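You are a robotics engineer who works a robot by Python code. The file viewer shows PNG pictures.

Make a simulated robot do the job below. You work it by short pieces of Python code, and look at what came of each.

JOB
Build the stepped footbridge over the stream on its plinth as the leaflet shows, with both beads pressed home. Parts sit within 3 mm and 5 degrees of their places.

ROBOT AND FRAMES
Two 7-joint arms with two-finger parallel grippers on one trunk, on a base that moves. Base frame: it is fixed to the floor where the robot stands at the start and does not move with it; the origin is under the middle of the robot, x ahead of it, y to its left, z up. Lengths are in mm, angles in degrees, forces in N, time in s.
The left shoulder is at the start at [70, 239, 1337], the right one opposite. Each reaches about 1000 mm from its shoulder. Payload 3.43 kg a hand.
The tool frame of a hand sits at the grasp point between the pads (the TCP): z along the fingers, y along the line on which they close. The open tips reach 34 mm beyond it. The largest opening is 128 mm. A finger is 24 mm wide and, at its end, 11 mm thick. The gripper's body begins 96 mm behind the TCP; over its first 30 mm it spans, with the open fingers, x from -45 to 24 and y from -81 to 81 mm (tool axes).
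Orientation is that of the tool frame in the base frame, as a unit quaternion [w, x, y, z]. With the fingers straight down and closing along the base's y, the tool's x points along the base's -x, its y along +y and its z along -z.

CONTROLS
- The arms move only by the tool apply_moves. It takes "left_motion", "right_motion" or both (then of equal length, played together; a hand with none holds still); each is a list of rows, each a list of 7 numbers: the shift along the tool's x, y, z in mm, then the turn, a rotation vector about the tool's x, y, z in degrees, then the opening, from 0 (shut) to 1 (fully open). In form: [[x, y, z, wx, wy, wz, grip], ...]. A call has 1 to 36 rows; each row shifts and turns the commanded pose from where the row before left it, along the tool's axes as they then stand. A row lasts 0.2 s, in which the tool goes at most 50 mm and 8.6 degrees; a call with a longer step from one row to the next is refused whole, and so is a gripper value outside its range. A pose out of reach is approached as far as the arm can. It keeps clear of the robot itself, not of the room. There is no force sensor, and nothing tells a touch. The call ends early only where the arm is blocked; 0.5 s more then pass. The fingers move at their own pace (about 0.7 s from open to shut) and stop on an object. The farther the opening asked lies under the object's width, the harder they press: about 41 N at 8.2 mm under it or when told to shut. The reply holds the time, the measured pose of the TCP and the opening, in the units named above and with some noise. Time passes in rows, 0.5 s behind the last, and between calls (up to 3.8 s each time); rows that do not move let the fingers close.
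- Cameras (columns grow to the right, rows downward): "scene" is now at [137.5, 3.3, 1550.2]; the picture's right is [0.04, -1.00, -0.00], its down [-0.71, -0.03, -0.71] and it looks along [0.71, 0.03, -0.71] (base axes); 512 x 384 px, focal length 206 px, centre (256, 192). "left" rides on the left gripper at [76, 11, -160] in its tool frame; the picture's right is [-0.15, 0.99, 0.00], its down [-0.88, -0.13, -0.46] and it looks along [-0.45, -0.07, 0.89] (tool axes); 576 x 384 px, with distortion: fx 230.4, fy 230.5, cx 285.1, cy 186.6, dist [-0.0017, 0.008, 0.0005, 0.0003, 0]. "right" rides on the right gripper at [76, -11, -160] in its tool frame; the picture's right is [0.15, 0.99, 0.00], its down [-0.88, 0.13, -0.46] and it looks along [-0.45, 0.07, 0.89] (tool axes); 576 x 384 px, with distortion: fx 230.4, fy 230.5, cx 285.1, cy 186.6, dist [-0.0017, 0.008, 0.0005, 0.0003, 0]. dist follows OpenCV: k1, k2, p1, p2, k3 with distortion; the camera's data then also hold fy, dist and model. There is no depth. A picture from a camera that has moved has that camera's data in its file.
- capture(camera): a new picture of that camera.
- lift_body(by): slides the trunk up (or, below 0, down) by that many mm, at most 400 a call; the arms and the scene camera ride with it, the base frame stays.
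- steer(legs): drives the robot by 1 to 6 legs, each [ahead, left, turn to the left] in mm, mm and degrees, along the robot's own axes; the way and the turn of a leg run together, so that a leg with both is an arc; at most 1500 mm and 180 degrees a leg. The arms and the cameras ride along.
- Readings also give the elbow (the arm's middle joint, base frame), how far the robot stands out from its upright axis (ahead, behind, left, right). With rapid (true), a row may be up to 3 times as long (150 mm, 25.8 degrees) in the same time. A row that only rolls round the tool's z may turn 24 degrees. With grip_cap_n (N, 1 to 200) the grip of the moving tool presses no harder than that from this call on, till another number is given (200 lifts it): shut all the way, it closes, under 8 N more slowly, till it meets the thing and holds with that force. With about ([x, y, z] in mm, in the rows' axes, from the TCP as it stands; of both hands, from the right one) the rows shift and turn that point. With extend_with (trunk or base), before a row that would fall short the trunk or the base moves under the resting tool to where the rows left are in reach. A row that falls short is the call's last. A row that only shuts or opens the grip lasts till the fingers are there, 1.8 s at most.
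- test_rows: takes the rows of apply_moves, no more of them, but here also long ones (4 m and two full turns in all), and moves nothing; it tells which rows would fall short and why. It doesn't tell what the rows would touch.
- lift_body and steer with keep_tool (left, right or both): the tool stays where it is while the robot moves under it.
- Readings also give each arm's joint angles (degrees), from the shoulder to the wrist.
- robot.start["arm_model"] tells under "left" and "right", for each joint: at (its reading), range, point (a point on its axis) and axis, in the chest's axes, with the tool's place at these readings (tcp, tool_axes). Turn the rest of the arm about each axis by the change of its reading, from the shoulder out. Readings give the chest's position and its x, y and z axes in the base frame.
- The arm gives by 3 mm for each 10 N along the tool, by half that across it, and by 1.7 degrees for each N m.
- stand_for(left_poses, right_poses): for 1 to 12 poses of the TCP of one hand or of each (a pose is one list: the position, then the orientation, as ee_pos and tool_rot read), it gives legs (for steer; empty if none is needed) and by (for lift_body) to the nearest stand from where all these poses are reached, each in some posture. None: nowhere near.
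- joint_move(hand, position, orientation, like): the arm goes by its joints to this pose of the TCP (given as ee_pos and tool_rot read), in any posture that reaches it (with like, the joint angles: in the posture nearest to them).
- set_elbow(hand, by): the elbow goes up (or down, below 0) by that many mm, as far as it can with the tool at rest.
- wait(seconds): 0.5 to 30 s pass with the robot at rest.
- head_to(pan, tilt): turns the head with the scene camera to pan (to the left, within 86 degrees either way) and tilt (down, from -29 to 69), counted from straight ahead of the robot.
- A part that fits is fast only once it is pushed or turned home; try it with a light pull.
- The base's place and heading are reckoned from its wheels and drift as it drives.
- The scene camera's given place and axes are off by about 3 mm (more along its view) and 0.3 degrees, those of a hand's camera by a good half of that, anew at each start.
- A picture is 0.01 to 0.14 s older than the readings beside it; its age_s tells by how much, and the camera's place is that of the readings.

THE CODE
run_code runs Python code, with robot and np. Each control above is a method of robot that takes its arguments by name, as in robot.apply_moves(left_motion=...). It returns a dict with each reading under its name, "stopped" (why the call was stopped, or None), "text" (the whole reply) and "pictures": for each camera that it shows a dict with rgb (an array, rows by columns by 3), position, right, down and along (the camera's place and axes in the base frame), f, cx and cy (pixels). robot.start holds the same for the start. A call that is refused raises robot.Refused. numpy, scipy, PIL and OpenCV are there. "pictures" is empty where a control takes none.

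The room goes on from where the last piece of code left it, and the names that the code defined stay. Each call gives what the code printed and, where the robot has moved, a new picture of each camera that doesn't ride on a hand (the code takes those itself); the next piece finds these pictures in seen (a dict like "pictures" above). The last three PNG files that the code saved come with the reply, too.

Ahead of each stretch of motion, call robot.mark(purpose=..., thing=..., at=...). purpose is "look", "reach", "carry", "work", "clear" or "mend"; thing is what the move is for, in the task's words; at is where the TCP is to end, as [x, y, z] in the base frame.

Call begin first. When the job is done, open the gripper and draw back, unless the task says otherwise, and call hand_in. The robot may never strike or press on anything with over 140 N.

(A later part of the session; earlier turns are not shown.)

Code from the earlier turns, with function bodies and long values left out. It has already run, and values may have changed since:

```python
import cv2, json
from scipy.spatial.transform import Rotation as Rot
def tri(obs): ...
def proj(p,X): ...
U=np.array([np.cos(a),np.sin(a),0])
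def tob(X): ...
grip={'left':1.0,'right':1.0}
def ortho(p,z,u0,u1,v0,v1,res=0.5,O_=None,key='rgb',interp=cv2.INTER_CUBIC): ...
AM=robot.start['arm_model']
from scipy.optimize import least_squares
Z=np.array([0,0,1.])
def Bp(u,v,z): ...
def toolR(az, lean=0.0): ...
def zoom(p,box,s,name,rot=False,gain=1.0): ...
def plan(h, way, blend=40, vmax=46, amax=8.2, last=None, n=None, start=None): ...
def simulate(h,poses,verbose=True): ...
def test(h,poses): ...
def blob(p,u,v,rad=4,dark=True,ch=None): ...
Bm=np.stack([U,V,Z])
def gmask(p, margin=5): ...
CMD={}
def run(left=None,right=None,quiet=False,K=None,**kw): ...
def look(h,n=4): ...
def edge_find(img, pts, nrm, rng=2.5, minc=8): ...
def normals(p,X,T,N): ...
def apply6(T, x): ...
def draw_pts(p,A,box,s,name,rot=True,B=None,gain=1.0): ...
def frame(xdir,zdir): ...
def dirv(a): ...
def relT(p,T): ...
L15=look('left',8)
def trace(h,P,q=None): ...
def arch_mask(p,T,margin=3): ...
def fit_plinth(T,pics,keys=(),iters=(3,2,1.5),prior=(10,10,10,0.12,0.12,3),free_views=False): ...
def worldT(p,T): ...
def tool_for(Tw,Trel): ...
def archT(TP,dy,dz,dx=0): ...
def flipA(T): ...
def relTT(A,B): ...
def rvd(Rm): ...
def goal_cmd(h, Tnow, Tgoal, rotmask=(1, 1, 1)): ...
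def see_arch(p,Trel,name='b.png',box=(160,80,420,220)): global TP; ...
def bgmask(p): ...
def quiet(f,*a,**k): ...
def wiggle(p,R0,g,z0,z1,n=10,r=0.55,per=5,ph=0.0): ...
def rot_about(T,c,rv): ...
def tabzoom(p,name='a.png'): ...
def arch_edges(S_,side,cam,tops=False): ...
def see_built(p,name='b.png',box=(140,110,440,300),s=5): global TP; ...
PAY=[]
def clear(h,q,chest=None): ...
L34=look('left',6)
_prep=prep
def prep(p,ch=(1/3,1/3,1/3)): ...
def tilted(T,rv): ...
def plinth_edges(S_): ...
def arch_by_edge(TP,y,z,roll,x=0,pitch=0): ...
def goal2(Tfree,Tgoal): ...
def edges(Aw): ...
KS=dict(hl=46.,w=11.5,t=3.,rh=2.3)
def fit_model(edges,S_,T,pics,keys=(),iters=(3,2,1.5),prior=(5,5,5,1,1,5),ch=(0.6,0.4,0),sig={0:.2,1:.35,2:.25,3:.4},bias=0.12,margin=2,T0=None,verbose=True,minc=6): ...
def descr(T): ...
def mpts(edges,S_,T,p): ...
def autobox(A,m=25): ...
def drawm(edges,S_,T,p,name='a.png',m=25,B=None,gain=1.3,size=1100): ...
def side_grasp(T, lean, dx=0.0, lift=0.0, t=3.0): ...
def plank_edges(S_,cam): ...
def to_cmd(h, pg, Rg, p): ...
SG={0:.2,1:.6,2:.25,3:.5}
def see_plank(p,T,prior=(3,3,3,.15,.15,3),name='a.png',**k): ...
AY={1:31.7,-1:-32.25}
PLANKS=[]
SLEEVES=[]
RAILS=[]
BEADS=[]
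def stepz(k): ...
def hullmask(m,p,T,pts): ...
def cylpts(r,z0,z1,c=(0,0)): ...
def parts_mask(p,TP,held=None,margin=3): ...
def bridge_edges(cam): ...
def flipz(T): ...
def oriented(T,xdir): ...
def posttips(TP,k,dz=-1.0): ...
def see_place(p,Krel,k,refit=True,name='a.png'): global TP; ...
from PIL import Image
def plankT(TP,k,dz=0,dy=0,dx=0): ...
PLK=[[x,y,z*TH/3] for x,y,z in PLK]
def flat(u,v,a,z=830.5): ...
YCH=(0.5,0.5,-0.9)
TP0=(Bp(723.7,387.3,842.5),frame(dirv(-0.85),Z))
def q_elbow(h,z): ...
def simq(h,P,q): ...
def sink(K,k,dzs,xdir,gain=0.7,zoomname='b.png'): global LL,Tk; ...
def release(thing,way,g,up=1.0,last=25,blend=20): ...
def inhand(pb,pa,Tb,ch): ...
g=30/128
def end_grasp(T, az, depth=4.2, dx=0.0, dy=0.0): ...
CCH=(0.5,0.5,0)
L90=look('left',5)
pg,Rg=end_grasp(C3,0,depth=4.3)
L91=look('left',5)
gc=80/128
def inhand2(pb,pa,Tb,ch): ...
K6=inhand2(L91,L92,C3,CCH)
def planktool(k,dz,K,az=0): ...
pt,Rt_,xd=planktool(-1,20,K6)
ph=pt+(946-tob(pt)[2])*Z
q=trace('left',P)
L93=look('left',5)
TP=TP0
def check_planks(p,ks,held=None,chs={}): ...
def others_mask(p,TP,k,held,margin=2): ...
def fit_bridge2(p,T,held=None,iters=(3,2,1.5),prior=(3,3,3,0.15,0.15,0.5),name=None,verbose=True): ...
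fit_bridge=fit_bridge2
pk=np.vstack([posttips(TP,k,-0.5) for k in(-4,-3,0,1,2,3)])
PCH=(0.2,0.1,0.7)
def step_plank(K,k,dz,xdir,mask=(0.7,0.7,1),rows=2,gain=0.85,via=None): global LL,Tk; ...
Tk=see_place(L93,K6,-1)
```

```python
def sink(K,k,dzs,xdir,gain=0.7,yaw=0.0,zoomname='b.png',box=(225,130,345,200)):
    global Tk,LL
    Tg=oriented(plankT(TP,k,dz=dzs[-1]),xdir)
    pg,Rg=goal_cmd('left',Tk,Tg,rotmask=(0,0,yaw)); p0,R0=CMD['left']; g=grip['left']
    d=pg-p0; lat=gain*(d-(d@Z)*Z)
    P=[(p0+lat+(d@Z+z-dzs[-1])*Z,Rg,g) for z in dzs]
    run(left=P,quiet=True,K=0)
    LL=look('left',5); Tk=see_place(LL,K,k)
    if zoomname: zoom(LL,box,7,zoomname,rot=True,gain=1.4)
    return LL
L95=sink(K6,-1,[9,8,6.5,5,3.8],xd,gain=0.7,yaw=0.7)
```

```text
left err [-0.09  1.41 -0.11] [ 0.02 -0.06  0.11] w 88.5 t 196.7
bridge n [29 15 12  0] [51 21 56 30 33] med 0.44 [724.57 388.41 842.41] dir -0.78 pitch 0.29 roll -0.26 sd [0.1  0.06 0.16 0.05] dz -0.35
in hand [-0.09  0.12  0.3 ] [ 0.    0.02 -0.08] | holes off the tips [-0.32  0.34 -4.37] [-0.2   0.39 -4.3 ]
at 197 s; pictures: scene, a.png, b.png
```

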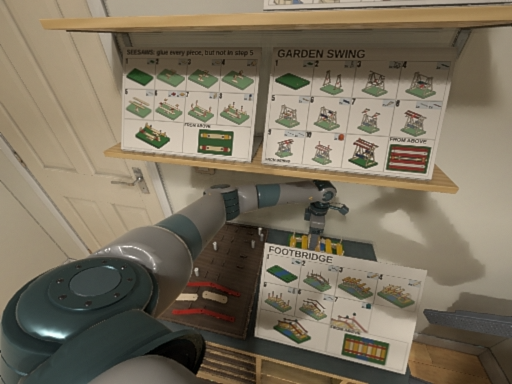

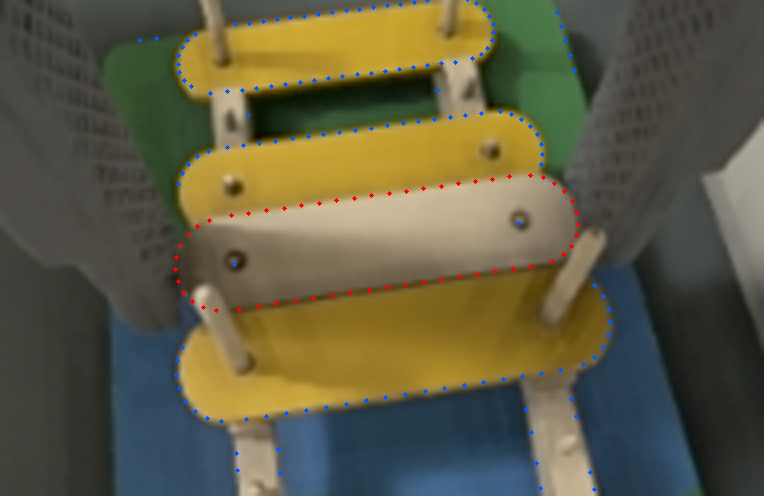

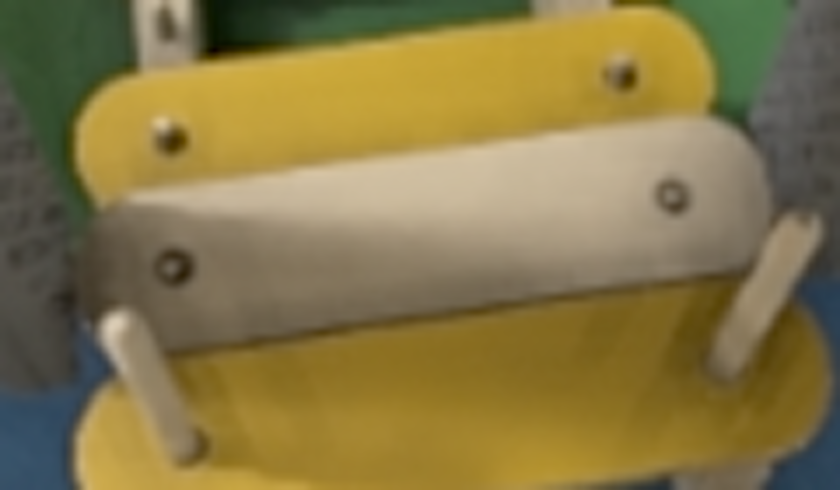

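```python
p0,R0=CMD['left']
run(left=[(p0-1.8*Z,R0,gc),(p0-3.3*Z,R0,gc)],quiet=True,K=0)
L96=look('left',4); Tk=see_place(L96,K6,-1,name='c.png')
p0,R0=CMD['left']; go=99/128
P=release('first cream plank',[(p0+22*Z,R0,go),(Bp(675,385,945),R0,go)],go,up=0,blend=10)
run(left=P,quiet=True)
PLANKS.append(-1); PAY[:]=[]
L97=look('left',4)
TP=fit_bridge(L97,TP)
Tq=see_plank(L97,plankT(TP,-1),ch=PCH,prior=(1,1,3,1,1,2))
print(relTT(plankT(TP,-1),Tq)[0])
for nm in('L15','L17','L18','L34','L56','L90'):
    print(nm,tob(globals()[nm]['position']))
ims=[ortho(globals()[nm],832,200,480,20,180,0.5) for nm in('L17','L18','L90')]
Image.fromarray((255*(np.vstack(ims)/255.)**(1/1.4)).astype(np.uint8)).save('b.png')
```

```text
left err [-0.26  0.83 -1.25] [ 0.01 -0.07  0.06] w 88.5 t 197.5
bridge n [29 15 12  0] [46 23 56 30 32] med 0.44 [724.46 387.88 842.08] dir -0.84 pitch 0.27 roll -0.26 sd [0.1  0.06 0.14 0.05] dz -0.4
in hand [ 0.12 -0.29 -0.01] [-0.06 -0.   -0.16] | holes off the tips [-0.15  0.67 -8.13] [-0.13  0.72 -8.14]
left 4 rows; end q [  63.   39.  -67.   82. -111.   91.  -22.] elbow [ 366.  235. 1185.] {'shelf': (19, 'elbow', 3), 'leaf': (98, 'fore', 0), 'wall': (30, 'body', 0), 'glue': (120, 'cam', 0), 'bench': (140, 'body', 0), 'pay-leaf': (124, 'load', 0)}
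left err [ 0.04  0.01 -0.55] [ 0.03 -0.07  0.08] w 98.6 t 199.4
bridge n [25 13 12 11] [51  0 56 35 50] med 0.43 [725.   387.3  842.57] dir -0.72 pitch 0.30 roll -0.13 sd [0.09 0.05 0.18 0.04] dz -0.21
fit n [73] med 0.84 sd [0.13 0.12 0.41 1.41 0.86 0.27]
[700.58 387.96 882.86] dir 89.02 pitch -0.02 roll -1.67 | in tool [24.94 -3.68 61.79] tip below top -28.06
[ 0.5  0.2 -0.3]
L15 [ 380.2  105.7 1164.3]
L17 [ 460.4  227.8 1110.8]
L18 [ 711.9  328.1 1102.5]
L34 [ 398.4  160.8 1116.7]
L56 [ 187.6  293.7 1070.9]
L90 [ 335.5  254.5 1071.7]
at 199 s; pictures: scene, c.png, a.png, b.png
```

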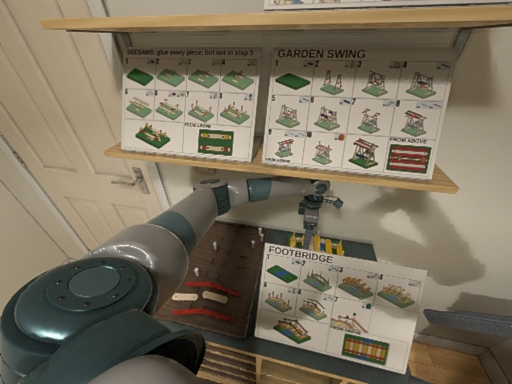

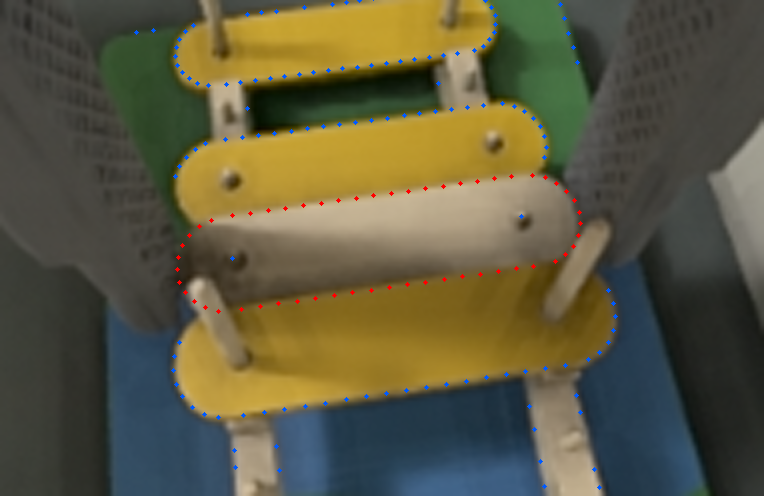

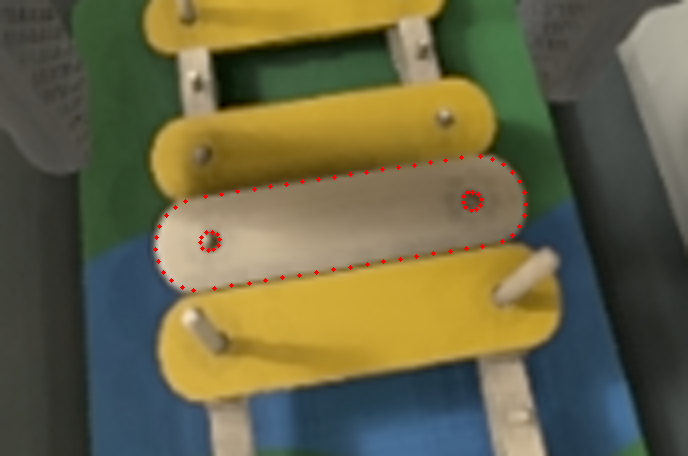

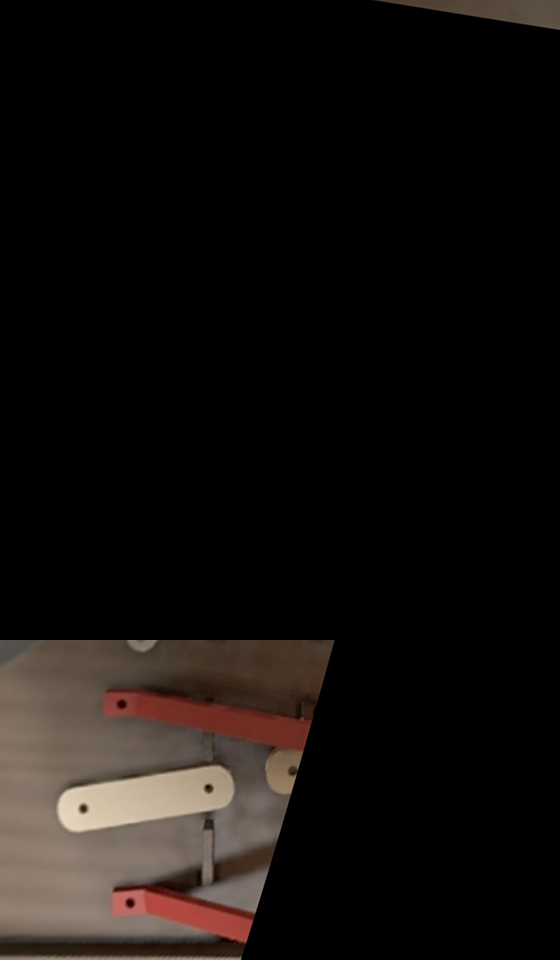

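```python
ims=[ortho(globals()[nm],832,200,480,20,180,0.33) for nm in('L15','L34')]
Image.fromarray((255*(np.vstack(ims)/255.)**(1/1.4)).astype(np.uint8)).save('b.png')
C2=flat(273,101,9)
C2=fit_model(plank_edges,KS,C2,[L90,L91],(),prior=(5,5,3,3,3,5),sig=SG,margin=1,ch=CCH,iters=(5,3,2,1.5)); print(descr(C2))
drawm(plank_edges,KS,C2,L91,'a.png',m=60,size=900)
zoom(L34,(150,20,420,160),4,'c.png',rot=True,gain=1.4)
```

```text
fit n [73, 72] med 1.14 sd [0.19 0.24 0.38 0.42 0.53 0.38]
[269.53  95.   822.64] dir 5.62 pitch -4.73 roll -2.55
at 199 s; pictures: b.png, a.png, c.png
```

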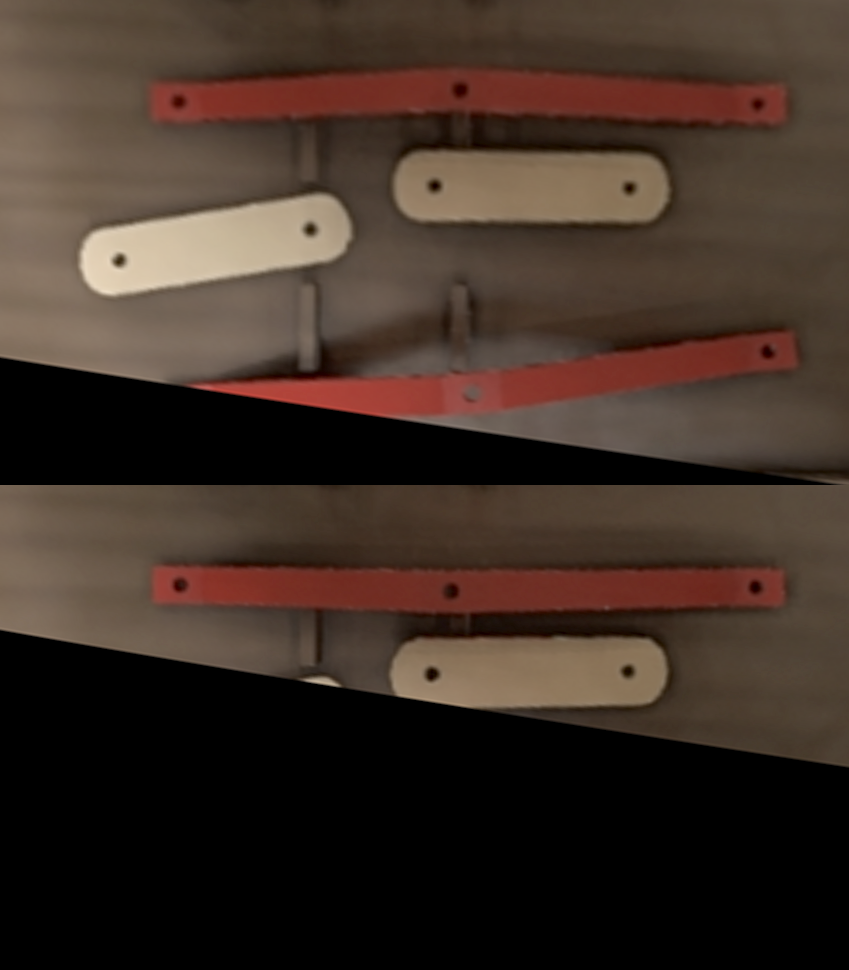

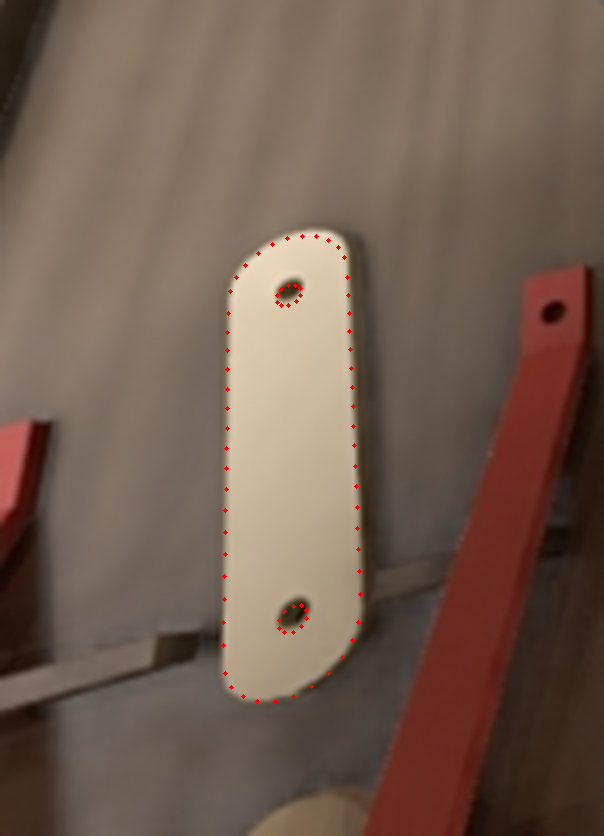

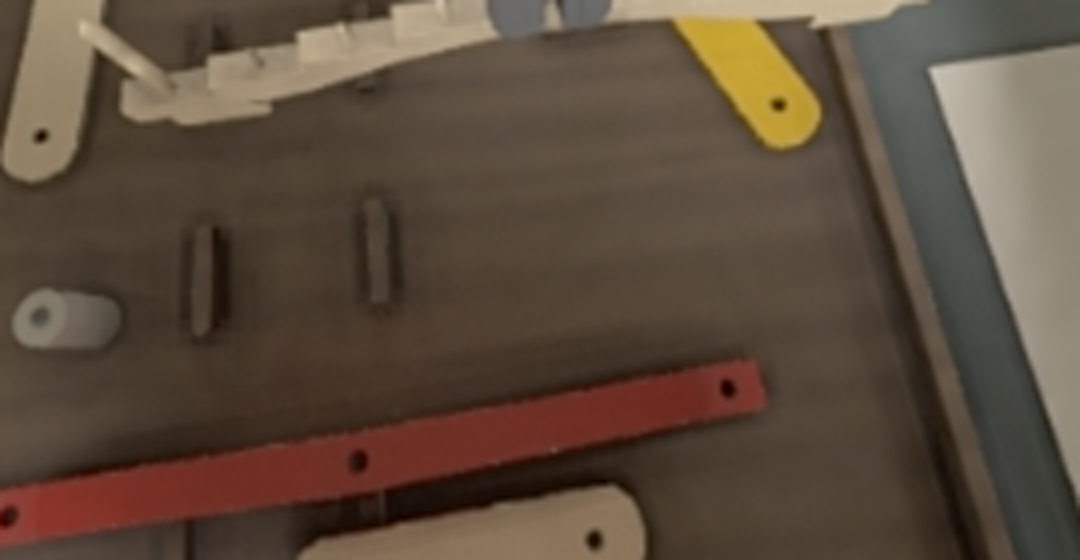

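```python
def holes_T(obs1,obs2):
    h1=tri(obs1); h2=tri(obs2); d=h2[0]-h1[0]
    print(tob(h1[0]),h1[1],tob(h2[0]),h2[1],round(np.linalg.norm(d),2))
    return ((h1[0]+h2[0])/2,frame(d,np.cross(d,np.cross(Z,d))))
def bl(p,u,v,z=832,r=2.5): 
    a=proj(p,Bp(u,v,z)[None])[0]; return blob(p,a[0],a[1],r)
C2=holes_T([bl(L15,239.3,93.9),bl(L90,241.5,96)],[bl(L15,302.3,104.4),bl(L90,304,105.5)]); print(descr(C2))
C4=holes_T([bl(L15,343.2,118.6),bl(L90,346,114.5),bl(L34,342.3,117.6)],[bl(L15,407.6,118),bl(L34,407.3,118.6)]); print(descr(C4))
C4=(Bp(375.8,118.5,835.7),frame(dirv(0)-0.115*Z,Z+0.115*dirv(0)))
C4=fit_model(plank_edges,KS,C4,[L15],(),prior=(2,2,1,1.5,1.5,3),sig=SG,margin=1,ch=CCH); print(descr(C4))
pg,Rg=end_grasp(C4,90); print(tob(pg))
ph=pg+50*C4[1][:,2]; go=98/128; R0=CMD['left'][1]
P=plan('left',[(Bp(590,375,945),R0,go),(Bp(470,315,935),toolR(15,2),go),(Bp(390,200,925),toolR(65,2),go),(ph,Rg,go)],blend=50)
q=trace('left',P); simq('left',[(pg,Rg,g)],q)
```

```text
[239.6  94.2 830. ] [1.1, 1.1] [302.9 104.5 830.2] [1.0, 1.0] 64.17
[271.27  99.35 830.06] dir 9.31 pitch 0.17 roll 0.00
Traceback (most recent call last):
  File "code149", line 8, in <module>
    C4=holes_T([bl(L15,343.2,118.6),bl(L90,346,114.5),bl(L34,342.3,117.6)],[bl(L15,407.6,118),bl(L34,407.3,118.6)]); print(descr(C4))
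                                    ~~^^^^^^^^^^^^^^^
  File "code149", line 6, in bl
    a=proj(p,Bp(u,v,z)[None])[0]; return blob(p,a[0],a[1],r)
                                         ~~~~^^^^^^^^^^^^^^^
  File "code20", line 10, in blob
    bg=np.median(sub[ring]); w=(bg-sub) if dark else (sub-bg)
                 ~~~^^^^^^
IndexError: boolean index did not match indexed array along axis 0; size of axis is 0 but size of corresponding boolean axis is 11
at 199 s; pictures: none, as the robot has not moved
```

```python
C4=(Bp(375.8,118.5,835.7),frame(dirv(0)-0.115*Z,Z+0.115*dirv(0)))
C4=fit_model(plank_edges,KS,C4,[L15],(),prior=(2,2,1,1.5,1.5,3),sig=SG,margin=1,ch=CCH); print(descr(C4))
for nm in('L34',): print(descr(fit_model(plank_edges,KS,C4,[globals()[nm]],(),prior=(2,2,1,1.5,1.5,3),sig=SG,margin=1,ch=CCH)))
drawm(plank_edges,KS,C4,L15,'a.png',m=40,size=800)
pg,Rg=end_grasp(C4,90); print(tob(pg))
ph=pg+50*C4[1][:,2]; go=98/128; R0=CMD['left'][1]
P=plan('left',[(Bp(590,375,945),R0,go),(Bp(470,315,935),toolR(15,2),go),(Bp(390,200,925),toolR(65,2),go),(ph,Rg,go)],blend=50)
q=trace('left',P); simq('left',[(pg,Rg,g)],q)
```

```text
fit n [76] med 0.48 sd [0.1  0.05 0.82 1.62 1.19 0.11]
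[376.01 118.25 837.45] dir -0.26 pitch -7.53 roll 0.59
fit n [64] med 0.44 sd [0.13 0.08 0.57 2.   1.24 0.2 ]
[375.63 118.77 835.47] dir -0.47 pitch -7.22 roll -1.34
[379.9 117.9 867. ]
0 [655. 383. 945.] [  62.   41.  -67.   85. -111.   91.  -22.]  [ 346.  232. 1186.] {'shelf': (19, 'elbow'), 'wall': (36, 'body')}
1 [618. 377. 945.] [  60.   46.  -66.   89. -110.   91.  -22.]  [ 310.  225. 1189.] {'shelf': (21, 'elbow'), 'wall': (42, 'body')}
2 [575. 365. 943.] [  58.   52.  -65.   95. -109.   89.  -20.]  [ 266.  212. 1194.] {'shelf': (23, 'fore'), 'wall': (54, 'body')}
3 [533. 347. 940.] [  54.   58.  -65.  101. -108.   87.  -14.]  [ 222.  195. 1201.] {'shelf': (22, 'fore')}
4 [493. 326. 937.] [  51.   64.  -64.  106. -108.   84.   -8.]  [ 181.  174. 1213.] {'shelf': (22, 'fore'), 'leaf': (52, 'finger')}
5 [463. 303. 934.] [  48.   69.  -64.  111. -108.   80.    1.]  [ 150.  155. 1226.] {'shelf': (26, 'fore'), 'leaf': (53, 'body')}
6 [448. 284. 932.] [  45.   72.  -63.  115. -109.   79.   10.]  [ 134.  144. 1234.] {'shelf': (32, 'fore'), 'leaf': (49, 'body')}
7 [436. 265. 931.] [  43.   75.  -63.  119. -110.   77.   20.]  [ 120.  133. 1243.] {'shelf': (40, 'fore'), 'leaf': (48, 'body')}
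8 [423. 247. 929.] [  41.   77.  -64.  122. -111.   75.   30.]  [ 107.  123. 1253.] {'shelf': (51, 'fore'), 'leaf': (51, 'body')}
9 [410. 228. 927.] [  39.   80.  -64.  125. -112.   74.   39.]  [  95.  113. 1263.] {'leaf': (58, 'body')}
10 [398. 209. 926.] [  37.   82.  -65.  128. -114.   72.   49.]  [  85.  104. 1273.] {}
11 [390. 186. 924.] [  36.   83.  -66.  131. -117.   73.   61.]  [  81.   99. 1277.] {}
12 [388. 161. 921.] [  34.   82.  -66.  135. -120.   76.   73.]  [  83.  100. 1271.] {}
13 [387. 139. 919.] [  33.   81.  -67.  138. -122.   80.   84.]  [  86.  102. 1262.] {}
14 [387. 125. 917.] [  33.   80.  -67.  140. -123.   82.   90.]  [  89.  103. 1255.] {}
15 [386. 117. 917.] [  32.   80.  -68.  141. -124.   84.   93.]  [  91.  104. 1251.] {}
[  28.   77.  -70.  135. -130.   79.   92.] [  95.  102. 1231.] {'shelf': (108, 'fore', 0), 'leaf': (62, 'body', 0), 'wall': (271, 'cam', 0), 'glue': (431, 'body', 0), 'bench': (85, 'body', 0)}
at 199 s; pictures: a.png
```

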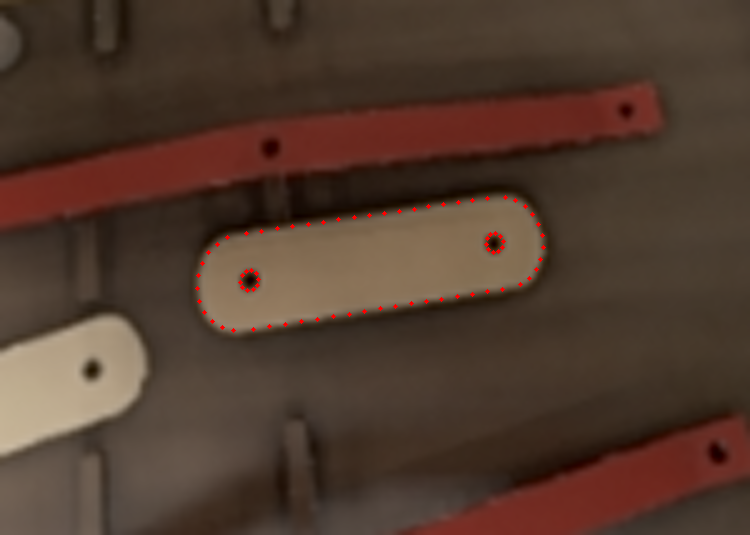

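```python
print(AM['left']['range']); test('left',P)
robot.mark(purpose='reach',thing='second cream plank',at=list(map(float,pg)))
run(left=P+[P[-1]])
L98=look('left',5)
C4b=see_plank(L98,C4,prior=(5,5,3,2,2,4),ch=CCH,iters=(6,3,2,1.5))
Image.fromarray(L98['rgb']).resize((1152,768),Image.LANCZOS).save('b.png')
```

```text
[[-66.0, 170.0], [-23.0, 147.0], [-147.0, 147.0], [2.0, 144.0], [-164.0, 164.0], [-115.0, 115.0], [-172.0, 172.0]]
every row is in reach
left err [-1.82 -1.08 -0.43] [-0.   -0.05  0.26] w 98.6 t 203.2
left tcp [385.4 116.7 916.3] tips [380.9 117.1 882.6] w 98.6 q [  29.   79.  -64.  140. -124.   84.   93.] elbow [  91.  102. 1248.] {'shelf': (103, 'fore'), 'leaf': (61, 'body'), 'wall': (272, 'cam'), 'glue': (430, 'body'), 'bench': (133, 'body')}
fit n [76] med 0.49 sd [0.16 0.14 0.59 1.97 1.42 0.38]
[375.28 119.98 836.14] dir -0.21 pitch -6.53 roll -3.83 | in tool [ 2.86  1.13 80.56] tip below top -45.28
at 203 s; pictures: scene, a.png, b.png
```

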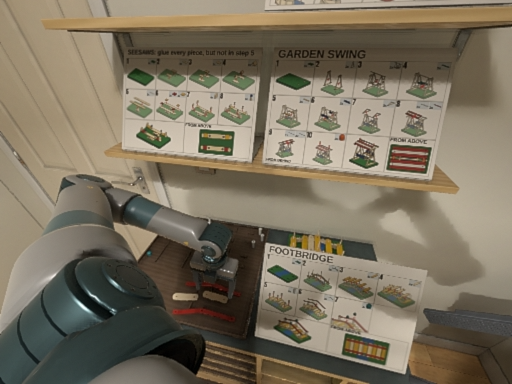

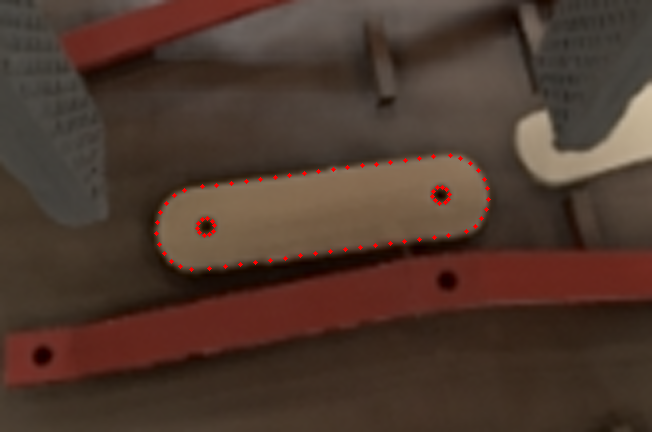

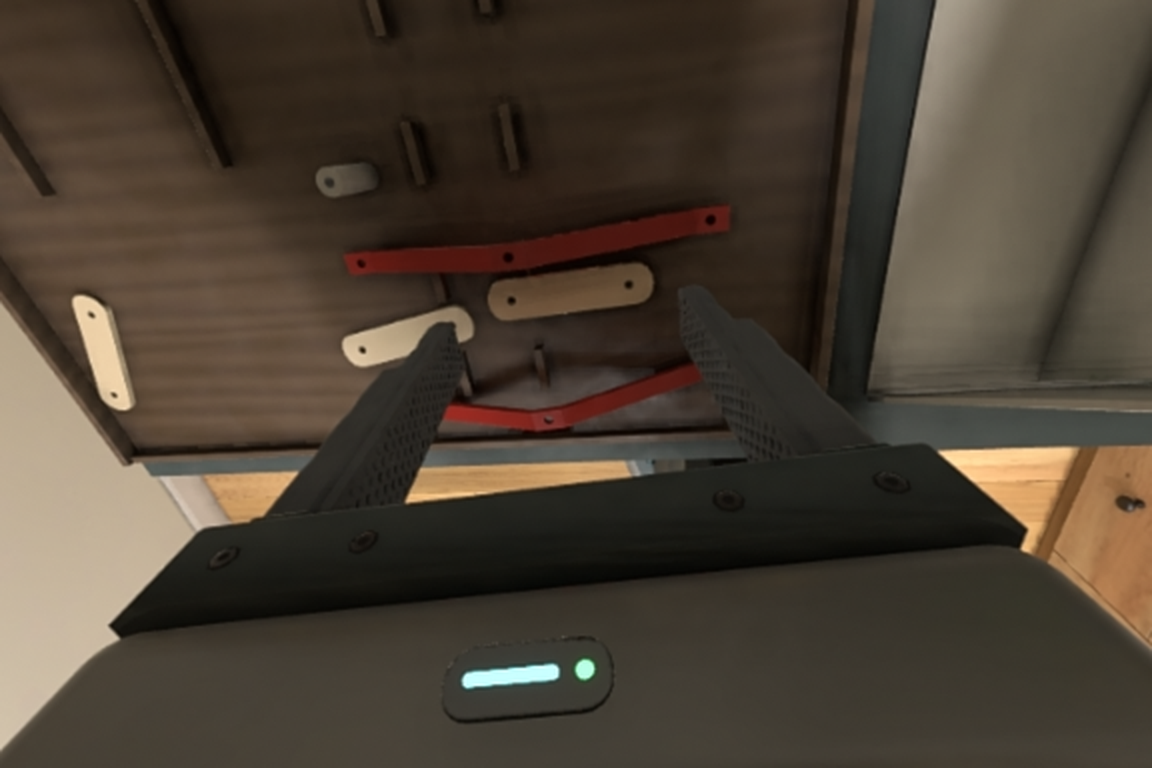

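```python
def tiltT(T,pitch,roll=0):
    x=T[1][:,0]; h=x-(x@Z)*Z; h/=np.linalg.norm(h); a=np.radians(pitch); x=h*np.cos(a)+Z*np.sin(a); z=Z*np.cos(a)-h*np.sin(a)
    return T[0],frame(x,z)
C4b=see_plank(L98,tiltT(C4b,-6.8),prior=(3,3,3,.3,.4,3),ch=CCH,iters=(3,2,1.5),name=None)
pg,Rg=end_grasp(tiltT(C4b,-6.0),90,depth=3.6)
pc,Rc=to_cmd('left',pg,Rg,L98); go=96/128
P=plan('left',[(pc+25*C4b[1][:,2],Rc,go),(pc,Rc,go)],last=4,blend=5)
run(left=P+[P[-1]],quiet=True,K=0)
L99=look('left',5)
C4c=see_plank(L99,C4b,prior=(3,3,3,.3,.4,3),ch=CCH,iters=(4,3,2,1.5))
```

```text
fit n [76] med 0.53 sd [0.09 0.14 0.42 0.37 0.4  0.17]
[375.32 119.86 836.27] dir -0.23 pitch -6.70 roll -0.19 | in tool [ 2.73  1.15 80.43] tip below top -46.23
left err [-1.46  0.77 -0.7 ] [-0.07  0.05 -0.11] w 95.6 t 204.5
fit n [76] med 0.82 sd [0.09 0.14 0.34 1.09 0.47 0.23]
[374.88 120.34 835.45] dir -0.17 pitch -6.45 roll -1.33 | in tool [-0.69  0.37 30.66] tip below top 3.61
at 205 s; pictures: scene, a.png
```

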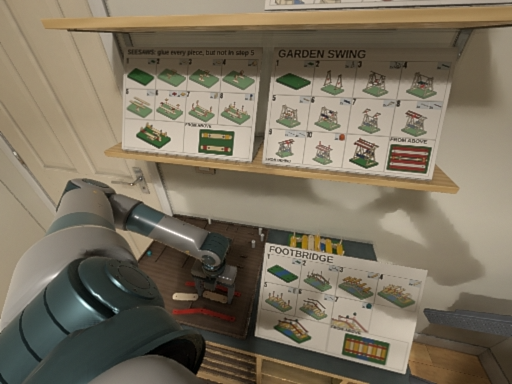

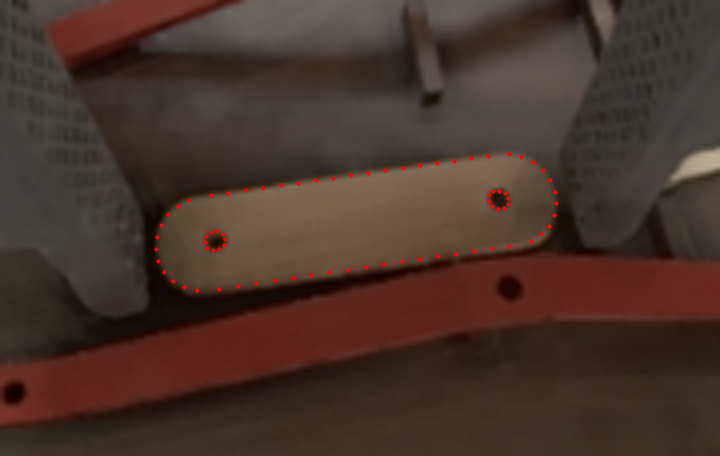

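```python
p0,R0=CMD['left']; gc=80/128
run(left=[(p0-0.5*Z,R0,go),(p0-0.5*Z,R0,gc)],quiet=True,K=0,grip_cap_n=20)
L100=look('left',5)
K7=inhand2(L99,L100,tiltT(C4c,-6.7),CCH)
pt,Rt_,xd=planktool(3,21,K7); print(tob(pt))
p0,R0=CMD['left']
def leanR(R,a): return R@Rot.from_rotvec([0,np.radians(a),0]).as_matrix()
print(Bm@leanR(Rt_,20)[:,2])
def cross_way(pt,Rt_,a=22):
    Rl=leanR(Rt_,a); z=981
    return [(Bp(590,380,958),leanR(Rt_,a*0.6),None),(Bp(670,388,z),Rl,None),(Bp(742,387,z),Rl,None)]
way=[(p0+58*Z+4*U,R0,None),(Bp(405,205,930),toolR(55,2),None),(Bp(470,315,936),toolR(12,3),None)]+cross_way(pt,Rt_)+[(pt+26*Z-12*U,leanR(Rt_,5),None),(pt,Rt_,None)]
P=plan('left',way,blend=20,last=6)
q=trace('left',P); simq('left',[(pt-21*Z,Rt_,.1)],q)
def lowpts(P,K):
    for p,R,_ in P:
        X=np.array([tob(p+R@(K[0]+K[1]@np.array(a,float))) for a in PLK]); print((round(X[:,0].min()),round(X[:,0].max()),round(X[:,2].min())),end=' ')
lowpts(P,K7)
```

```text
left err [ 0.22  0.64 -0.43] [ 0.09 -0.   -0.03] w 88.5 t 205.7
fit n [64] med 0.99 sd [0.13 0.26 0.63 1.26 0.32 0.18]
K [ 0.1  0.2 29.6] moved [ 0.8 -0.2 -1.1] [-0.1 -1.6 -0.1]
[794.8 386.4 917.7]
[ 0.4 -0.  -0.9]
0 [381. 120. 886.] [  28.   79.  -68.  136. -127.   78.   91.]  [  88.  100. 1243.] {}
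1 [384. 124. 922.] [  31.   81.  -66.  140. -122.   81.   89.]  [  84.  100. 1260.] {}
2 [389. 144. 926.] [  33.   81.  -65.  138. -120.   79.   79.]  [  84.  101. 1264.] {}
3 [394. 163. 927.] [  34.   81.  -64.  135. -119.   77.   68.]  [  85.  103. 1266.] {'leaf': (58, 'body')}
4 [399. 182. 928.] [  35.   81.  -64.  132. -117.   75.   58.]  [  86.  104. 1267.] {'leaf': (58, 'body')}
5 [405. 202. 930.] [  37.   81.  -63.  129. -115.   74.   47.]  [  88.  107. 1267.] {'leaf': (59, 'body')}
6 [415. 222. 931.] [  39.   79.  -63.  126. -113.   75.   36.]  [  97.  115. 1258.] {'leaf': (54, 'body')}
7 [428. 243. 932.] [  41.   76.  -63.  122. -111.   76.   26.]  [ 108.  125. 1248.] {'shelf': (51, 'wrist'), 'leaf': (48, 'body')}
8 [440. 264. 933.] [  43.   74.  -63.  119. -110.   78.   16.]  [ 121.  135. 1239.] {'shelf': (41, 'fore'), 'leaf': (46, 'body')}
9 [452. 285. 934.] [  45.   72.  -63.  115. -109.   79.    6.]  [ 135.  145. 1231.] {'shelf': (32, 'fore'), 'leaf': (49, 'body')}
10 [464. 305. 935.] [  47.   69.  -63.  111. -108.   80.   -5.]  [ 150.  155. 1224.] {'shelf': (25, 'fore'), 'leaf': (56, 'body')}
11 [495. 329. 941.] [  50.   65.  -62.  106. -106.   80.  -13.]  [ 173.  170. 1215.] {'shelf': (20, 'fore'), 'leaf': (59, 'finger')}
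12 [535. 350. 948.] [  52.   61.  -61.  101. -105.   79.  -19.]  [ 199.  184. 1205.] {'shelf': (19, 'fore')}
13 [574. 371. 955.] [  54.   57.  -61.   96. -103.   78.  -26.]  [ 229.  197. 1197.] {'shelf': (20, 'fore'), 'wall': (47, 'body')}
14 [617. 383. 966.] [  55.   53.  -60.   92. -101.   77.  -28.]  [ 255.  207. 1190.] {'shelf': (21, 'wrist'), 'wall': (34, 'body')}
15 [660. 387. 978.] [  56.   49.  -58.   90. -100.   75.  -28.]  [ 279.  214. 1184.] {'shelf': (14, 'wrist'), 'wall': (30, 'body')}
16 [705. 388. 981.] [  58.   44.  -59.   87. -102.   75.  -26.]  [ 316.  223. 1178.] {'shelf': (13, 'wrist'), 'wall': (29, 'body')}
17 [749. 387. 975.] [  61.   38.  -62.   82. -105.   77.  -24.]  [ 365.  231. 1177.] {'shelf': (15, 'wrist'), 'wall': (30, 'body')}
18 [768. 387. 957.] [  64.   32.  -66.   76. -108.   82.  -23.]  [ 413.  236. 1182.] {'shelf': (21, 'elbow'), 'wall': (30, 'body')}
19 [781. 386. 944.] [  65.   28.  -68.   71. -110.   85.  -23.]  [ 446.  236. 1184.] {'shelf': (19, 'elbow'), 'wall': (31, 'body')}
20 [788. 386. 932.] [  66.   25.  -70.   67. -111.   86.  -23.]  [ 467.  234. 1184.] {'shelf': (21, 'elbow'), 'wall': (31, 'body')}
21 [792. 386. 923.] [  66.   23.  -71.   64. -112.   86.  -24.]  [ 480.  231. 1183.] {'shelf': (23, 'elbow'), 'leaf': (56, 'elbow'), 'wall': (31, 'body')}
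22 [795. 386. 918.] [  66.   22.  -72.   62. -112.   86.  -24.]  [ 488.  229. 1182.] {'shelf': (24, 'elbow'), 'leaf': (51, 'elbow'), 'wall': (31, 'body')}
[  65.   22.  -72.   60. -113.   84.  -25.] [ 492.  225. 1173.] {'shelf': (34, 'elbow', 0), 'leaf': (40, 'elbow', 0), 'wall': (31, 'body', 0), 'glue': (68, 'cam', 0), 'bench': (122, 'body', 0), 'pay-leaf': (119, 'load', 0)}
(332, 422, 847) (336, 426, 883) (343, 431, 888) (350, 436, 890) (357, 441, 893) (366, 445, 895) (380, 453, 896) (396, 462, 897) (412, 470, 899) (429, 479, 900) (446, 486, 901) (482, 515, 906) (526, 554, 912) (570, 593, 919) (615, 638, 930) (661, 684, 942) (707, 730, 945) (748, 771, 939) (764, 787, 921) (773, 797, 909) (779, 802, 897) (782, 805, 889) (784, 807, 884)
at 206 s; pictures: scene, c.png
```

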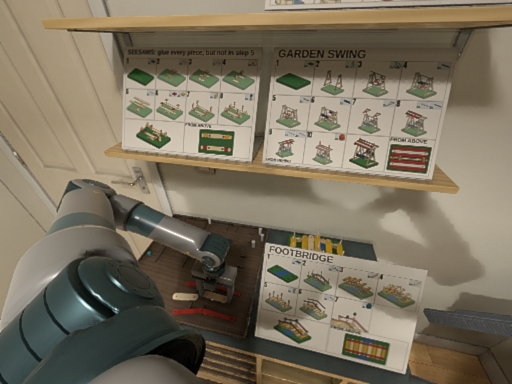

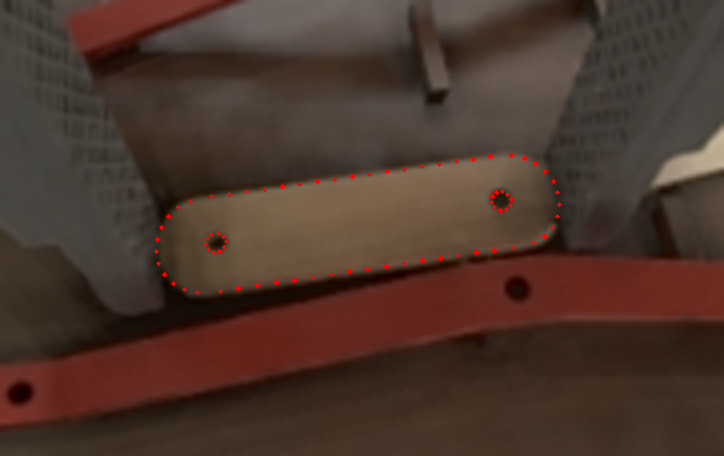

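```python
Kb=relT(L99,tiltT(C4c,-6.7)); K7=(K7[0]*0.6+0.4*np.array([0.1,0.2,30.1]),Kb[1]); print(K7[0],K7[1].round(3))
pt,Rt_,xd=planktool(3,22,K7)
def cross_way(pt,Rt_,a=23):
    Rl=leanR(Rt_,a); z=982
    return [(Bp(575,376,956),leanR(Rt_,a*0.6),None),(Bp(655,388,z),Rl,None),(Bp(752,387,z),Rl,None)]
way=[(p0+58*Z+4*U,R0,None),(Bp(405,205,930),toolR(55,2),None),(Bp(470,312,934),toolR(12,3),None)]+cross_way(pt,Rt_)+[(pt+28*Z-12*U,leanR(Rt_,5),None),(pt-1*U,Rt_,None)]
P=plan('left',way,blend=20,last=6); simulate('left',P); lowpts(P,K7)
robot.mark(purpose='carry',thing='second cream plank',at=list(map(float,pt-22*Z)))
run(left=P+[P[-1]])
L101=look('left',5)
Image.fromarray(L101['rgb']).resize((1152,768),Image.LANCZOS).save('b.png')
TP=TP0
Tk=see_place(L101,K7,3)
```

```text
[ 0.1  0.2 29.8] [[ 0.  1. -0.]
 [ 1. -0.  0.]
 [ 0. -0. -1.]]
left 24 rows; end q [  67.   21.  -72.   61. -112.   87.  -24.] elbow [ 496.  229. 1185.] {'shelf': (12, 'wrist', 16), 'leaf': (46, 'body', 8), 'wall': (28, 'body', 16), 'glue': (72, 'finger', 23), 'bench': (104, 'body', 0), 'pay-leaf': (72, 'load', 9)}
(332, 422, 846) (336, 426, 882) (342, 431, 887) (349, 436, 890) (356, 440, 892) (364, 444, 894) (377, 451, 895) (393, 460, 896) (408, 468, 897) (424, 476, 897) (441, 484, 898) (467, 502, 901) (509, 538, 909) (550, 575, 916) (593, 617, 927) (638, 661, 940) (682, 705, 946) (726, 749, 946) (759, 782, 937) (768, 791, 922) (774, 798, 910) (779, 802, 899) (782, 805, 890) (783, 806, 885) left err [ 1.44 -1.29 -3.04] [ 0.47  0.04 -0.1 ] w 88.5 t 211.0
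left tcp [795.5 385.7 917.1] tips [795.4 385.5 883.1] w 88.5 q [  66.   22.  -72.   63. -114.   88.  -23.] elbow [ 494.  232. 1180.] {'shelf': (24, 'elbow'), 'leaf': (49, 'elbow'), 'wall': (32, 'body'), 'glue': (72, 'finger'), 'bench': (145, 'body'), 'pay-leaf': (123, 'load')}
bridge n [14 14  9  0] [ 0 48 30  0 15] med 0.47 [724.15 386.86 842.29] dir -0.81 pitch -0.03 roll -0.07 sd [0.13 0.13 0.29 0.11] dz -0.76
in hand [-0.09  0.24 -0.17] [-0.05 -0.01 -0.19] | holes off the tips [-0.11 -0.92 11.11] [-0.18 -0.88 11.66]
at 211 s; pictures: scene, b.png, a.png
```

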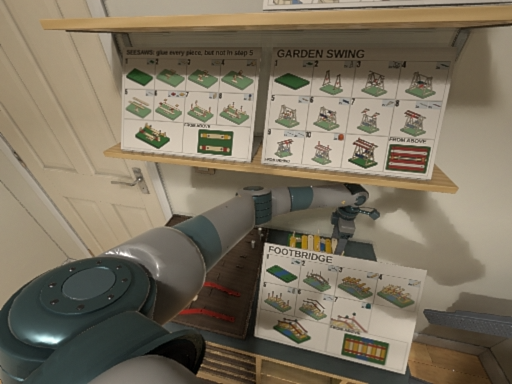

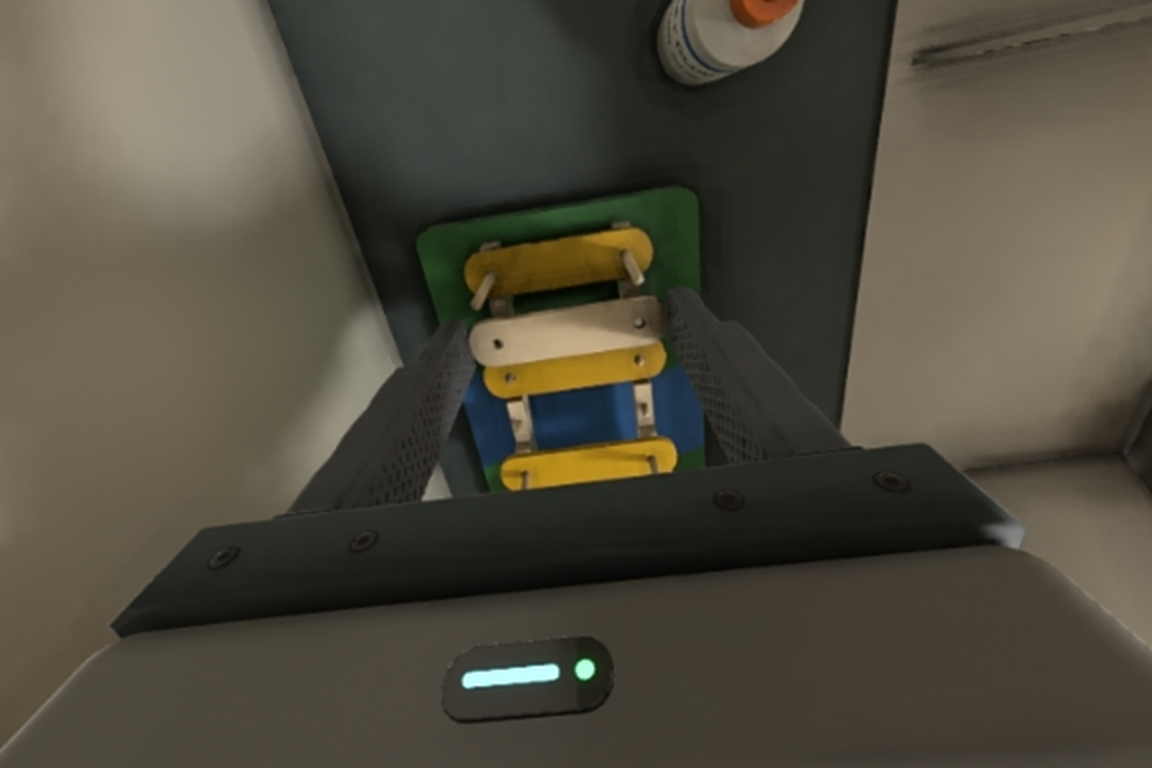

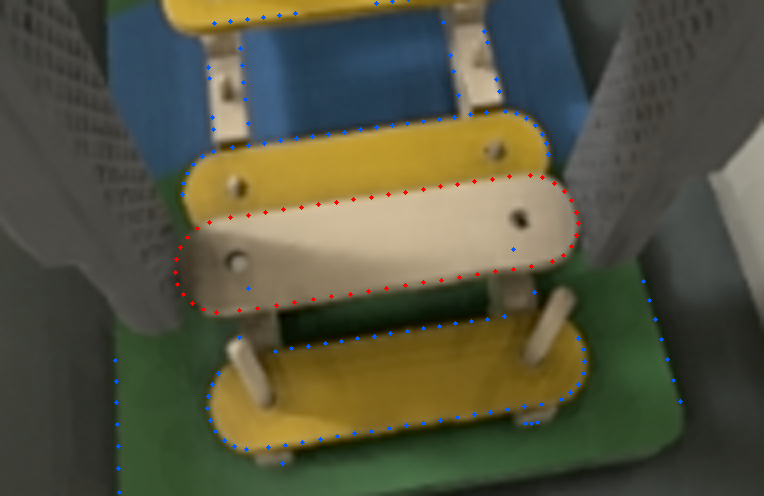

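```python
L102=step_plank(K7,3,9.3,xd,via=5)
```

```text
left err [ 0.53 -0.07  0.27] [0.02 0.11 0.07] w 88.5 t 211.8
bridge n [14 11 10  2] [ 0 49 34] med 0.5 [723.87 386.89 842.4 ] dir -0.76 pitch -0.07 roll -0.11 sd [0.14 0.14 0.29 0.11] dz -0.43
in hand [0.   0.04 0.08] [-0.11  0.01 -0.08] | holes off the tips [0.21 0.24 2.5 ] [0.27 0.29 2.45]
at 212 s; pictures: scene, a.png
```

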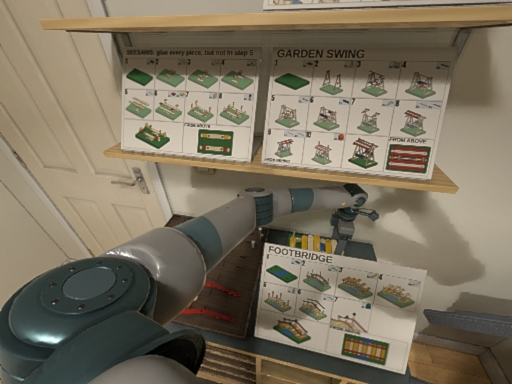

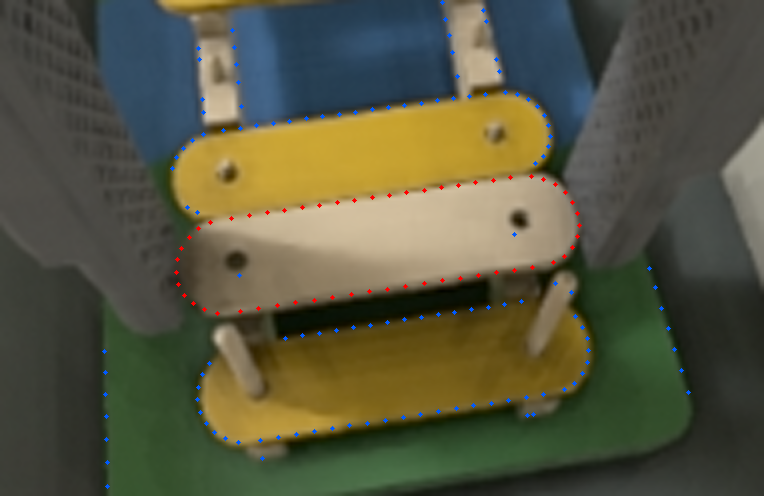

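```python
L103=sink(K7,3,[9,7.5,6,4.2,2.5],xd,gain=0.5)
```

```text
left err [ 0.93 -0.64 -0.34] [0.02 0.07 0.16] w 88.5 t 213.2
bridge n [13 12  8  0] [ 0 50 51] med 0.42 [723.98 386.39 842.01] dir -0.72 pitch -0.12 roll -0.07 sd [0.14 0.13 0.32 0.11] dz -0.73
in hand [-0.29 -0.    0.02] [-0.05 -0.01 -0.07] | holes off the tips [ 0.12  0.06 -5.59] [ 0.13  0.11 -5.63]
at 213 s; pictures: scene, a.png, b.png
```

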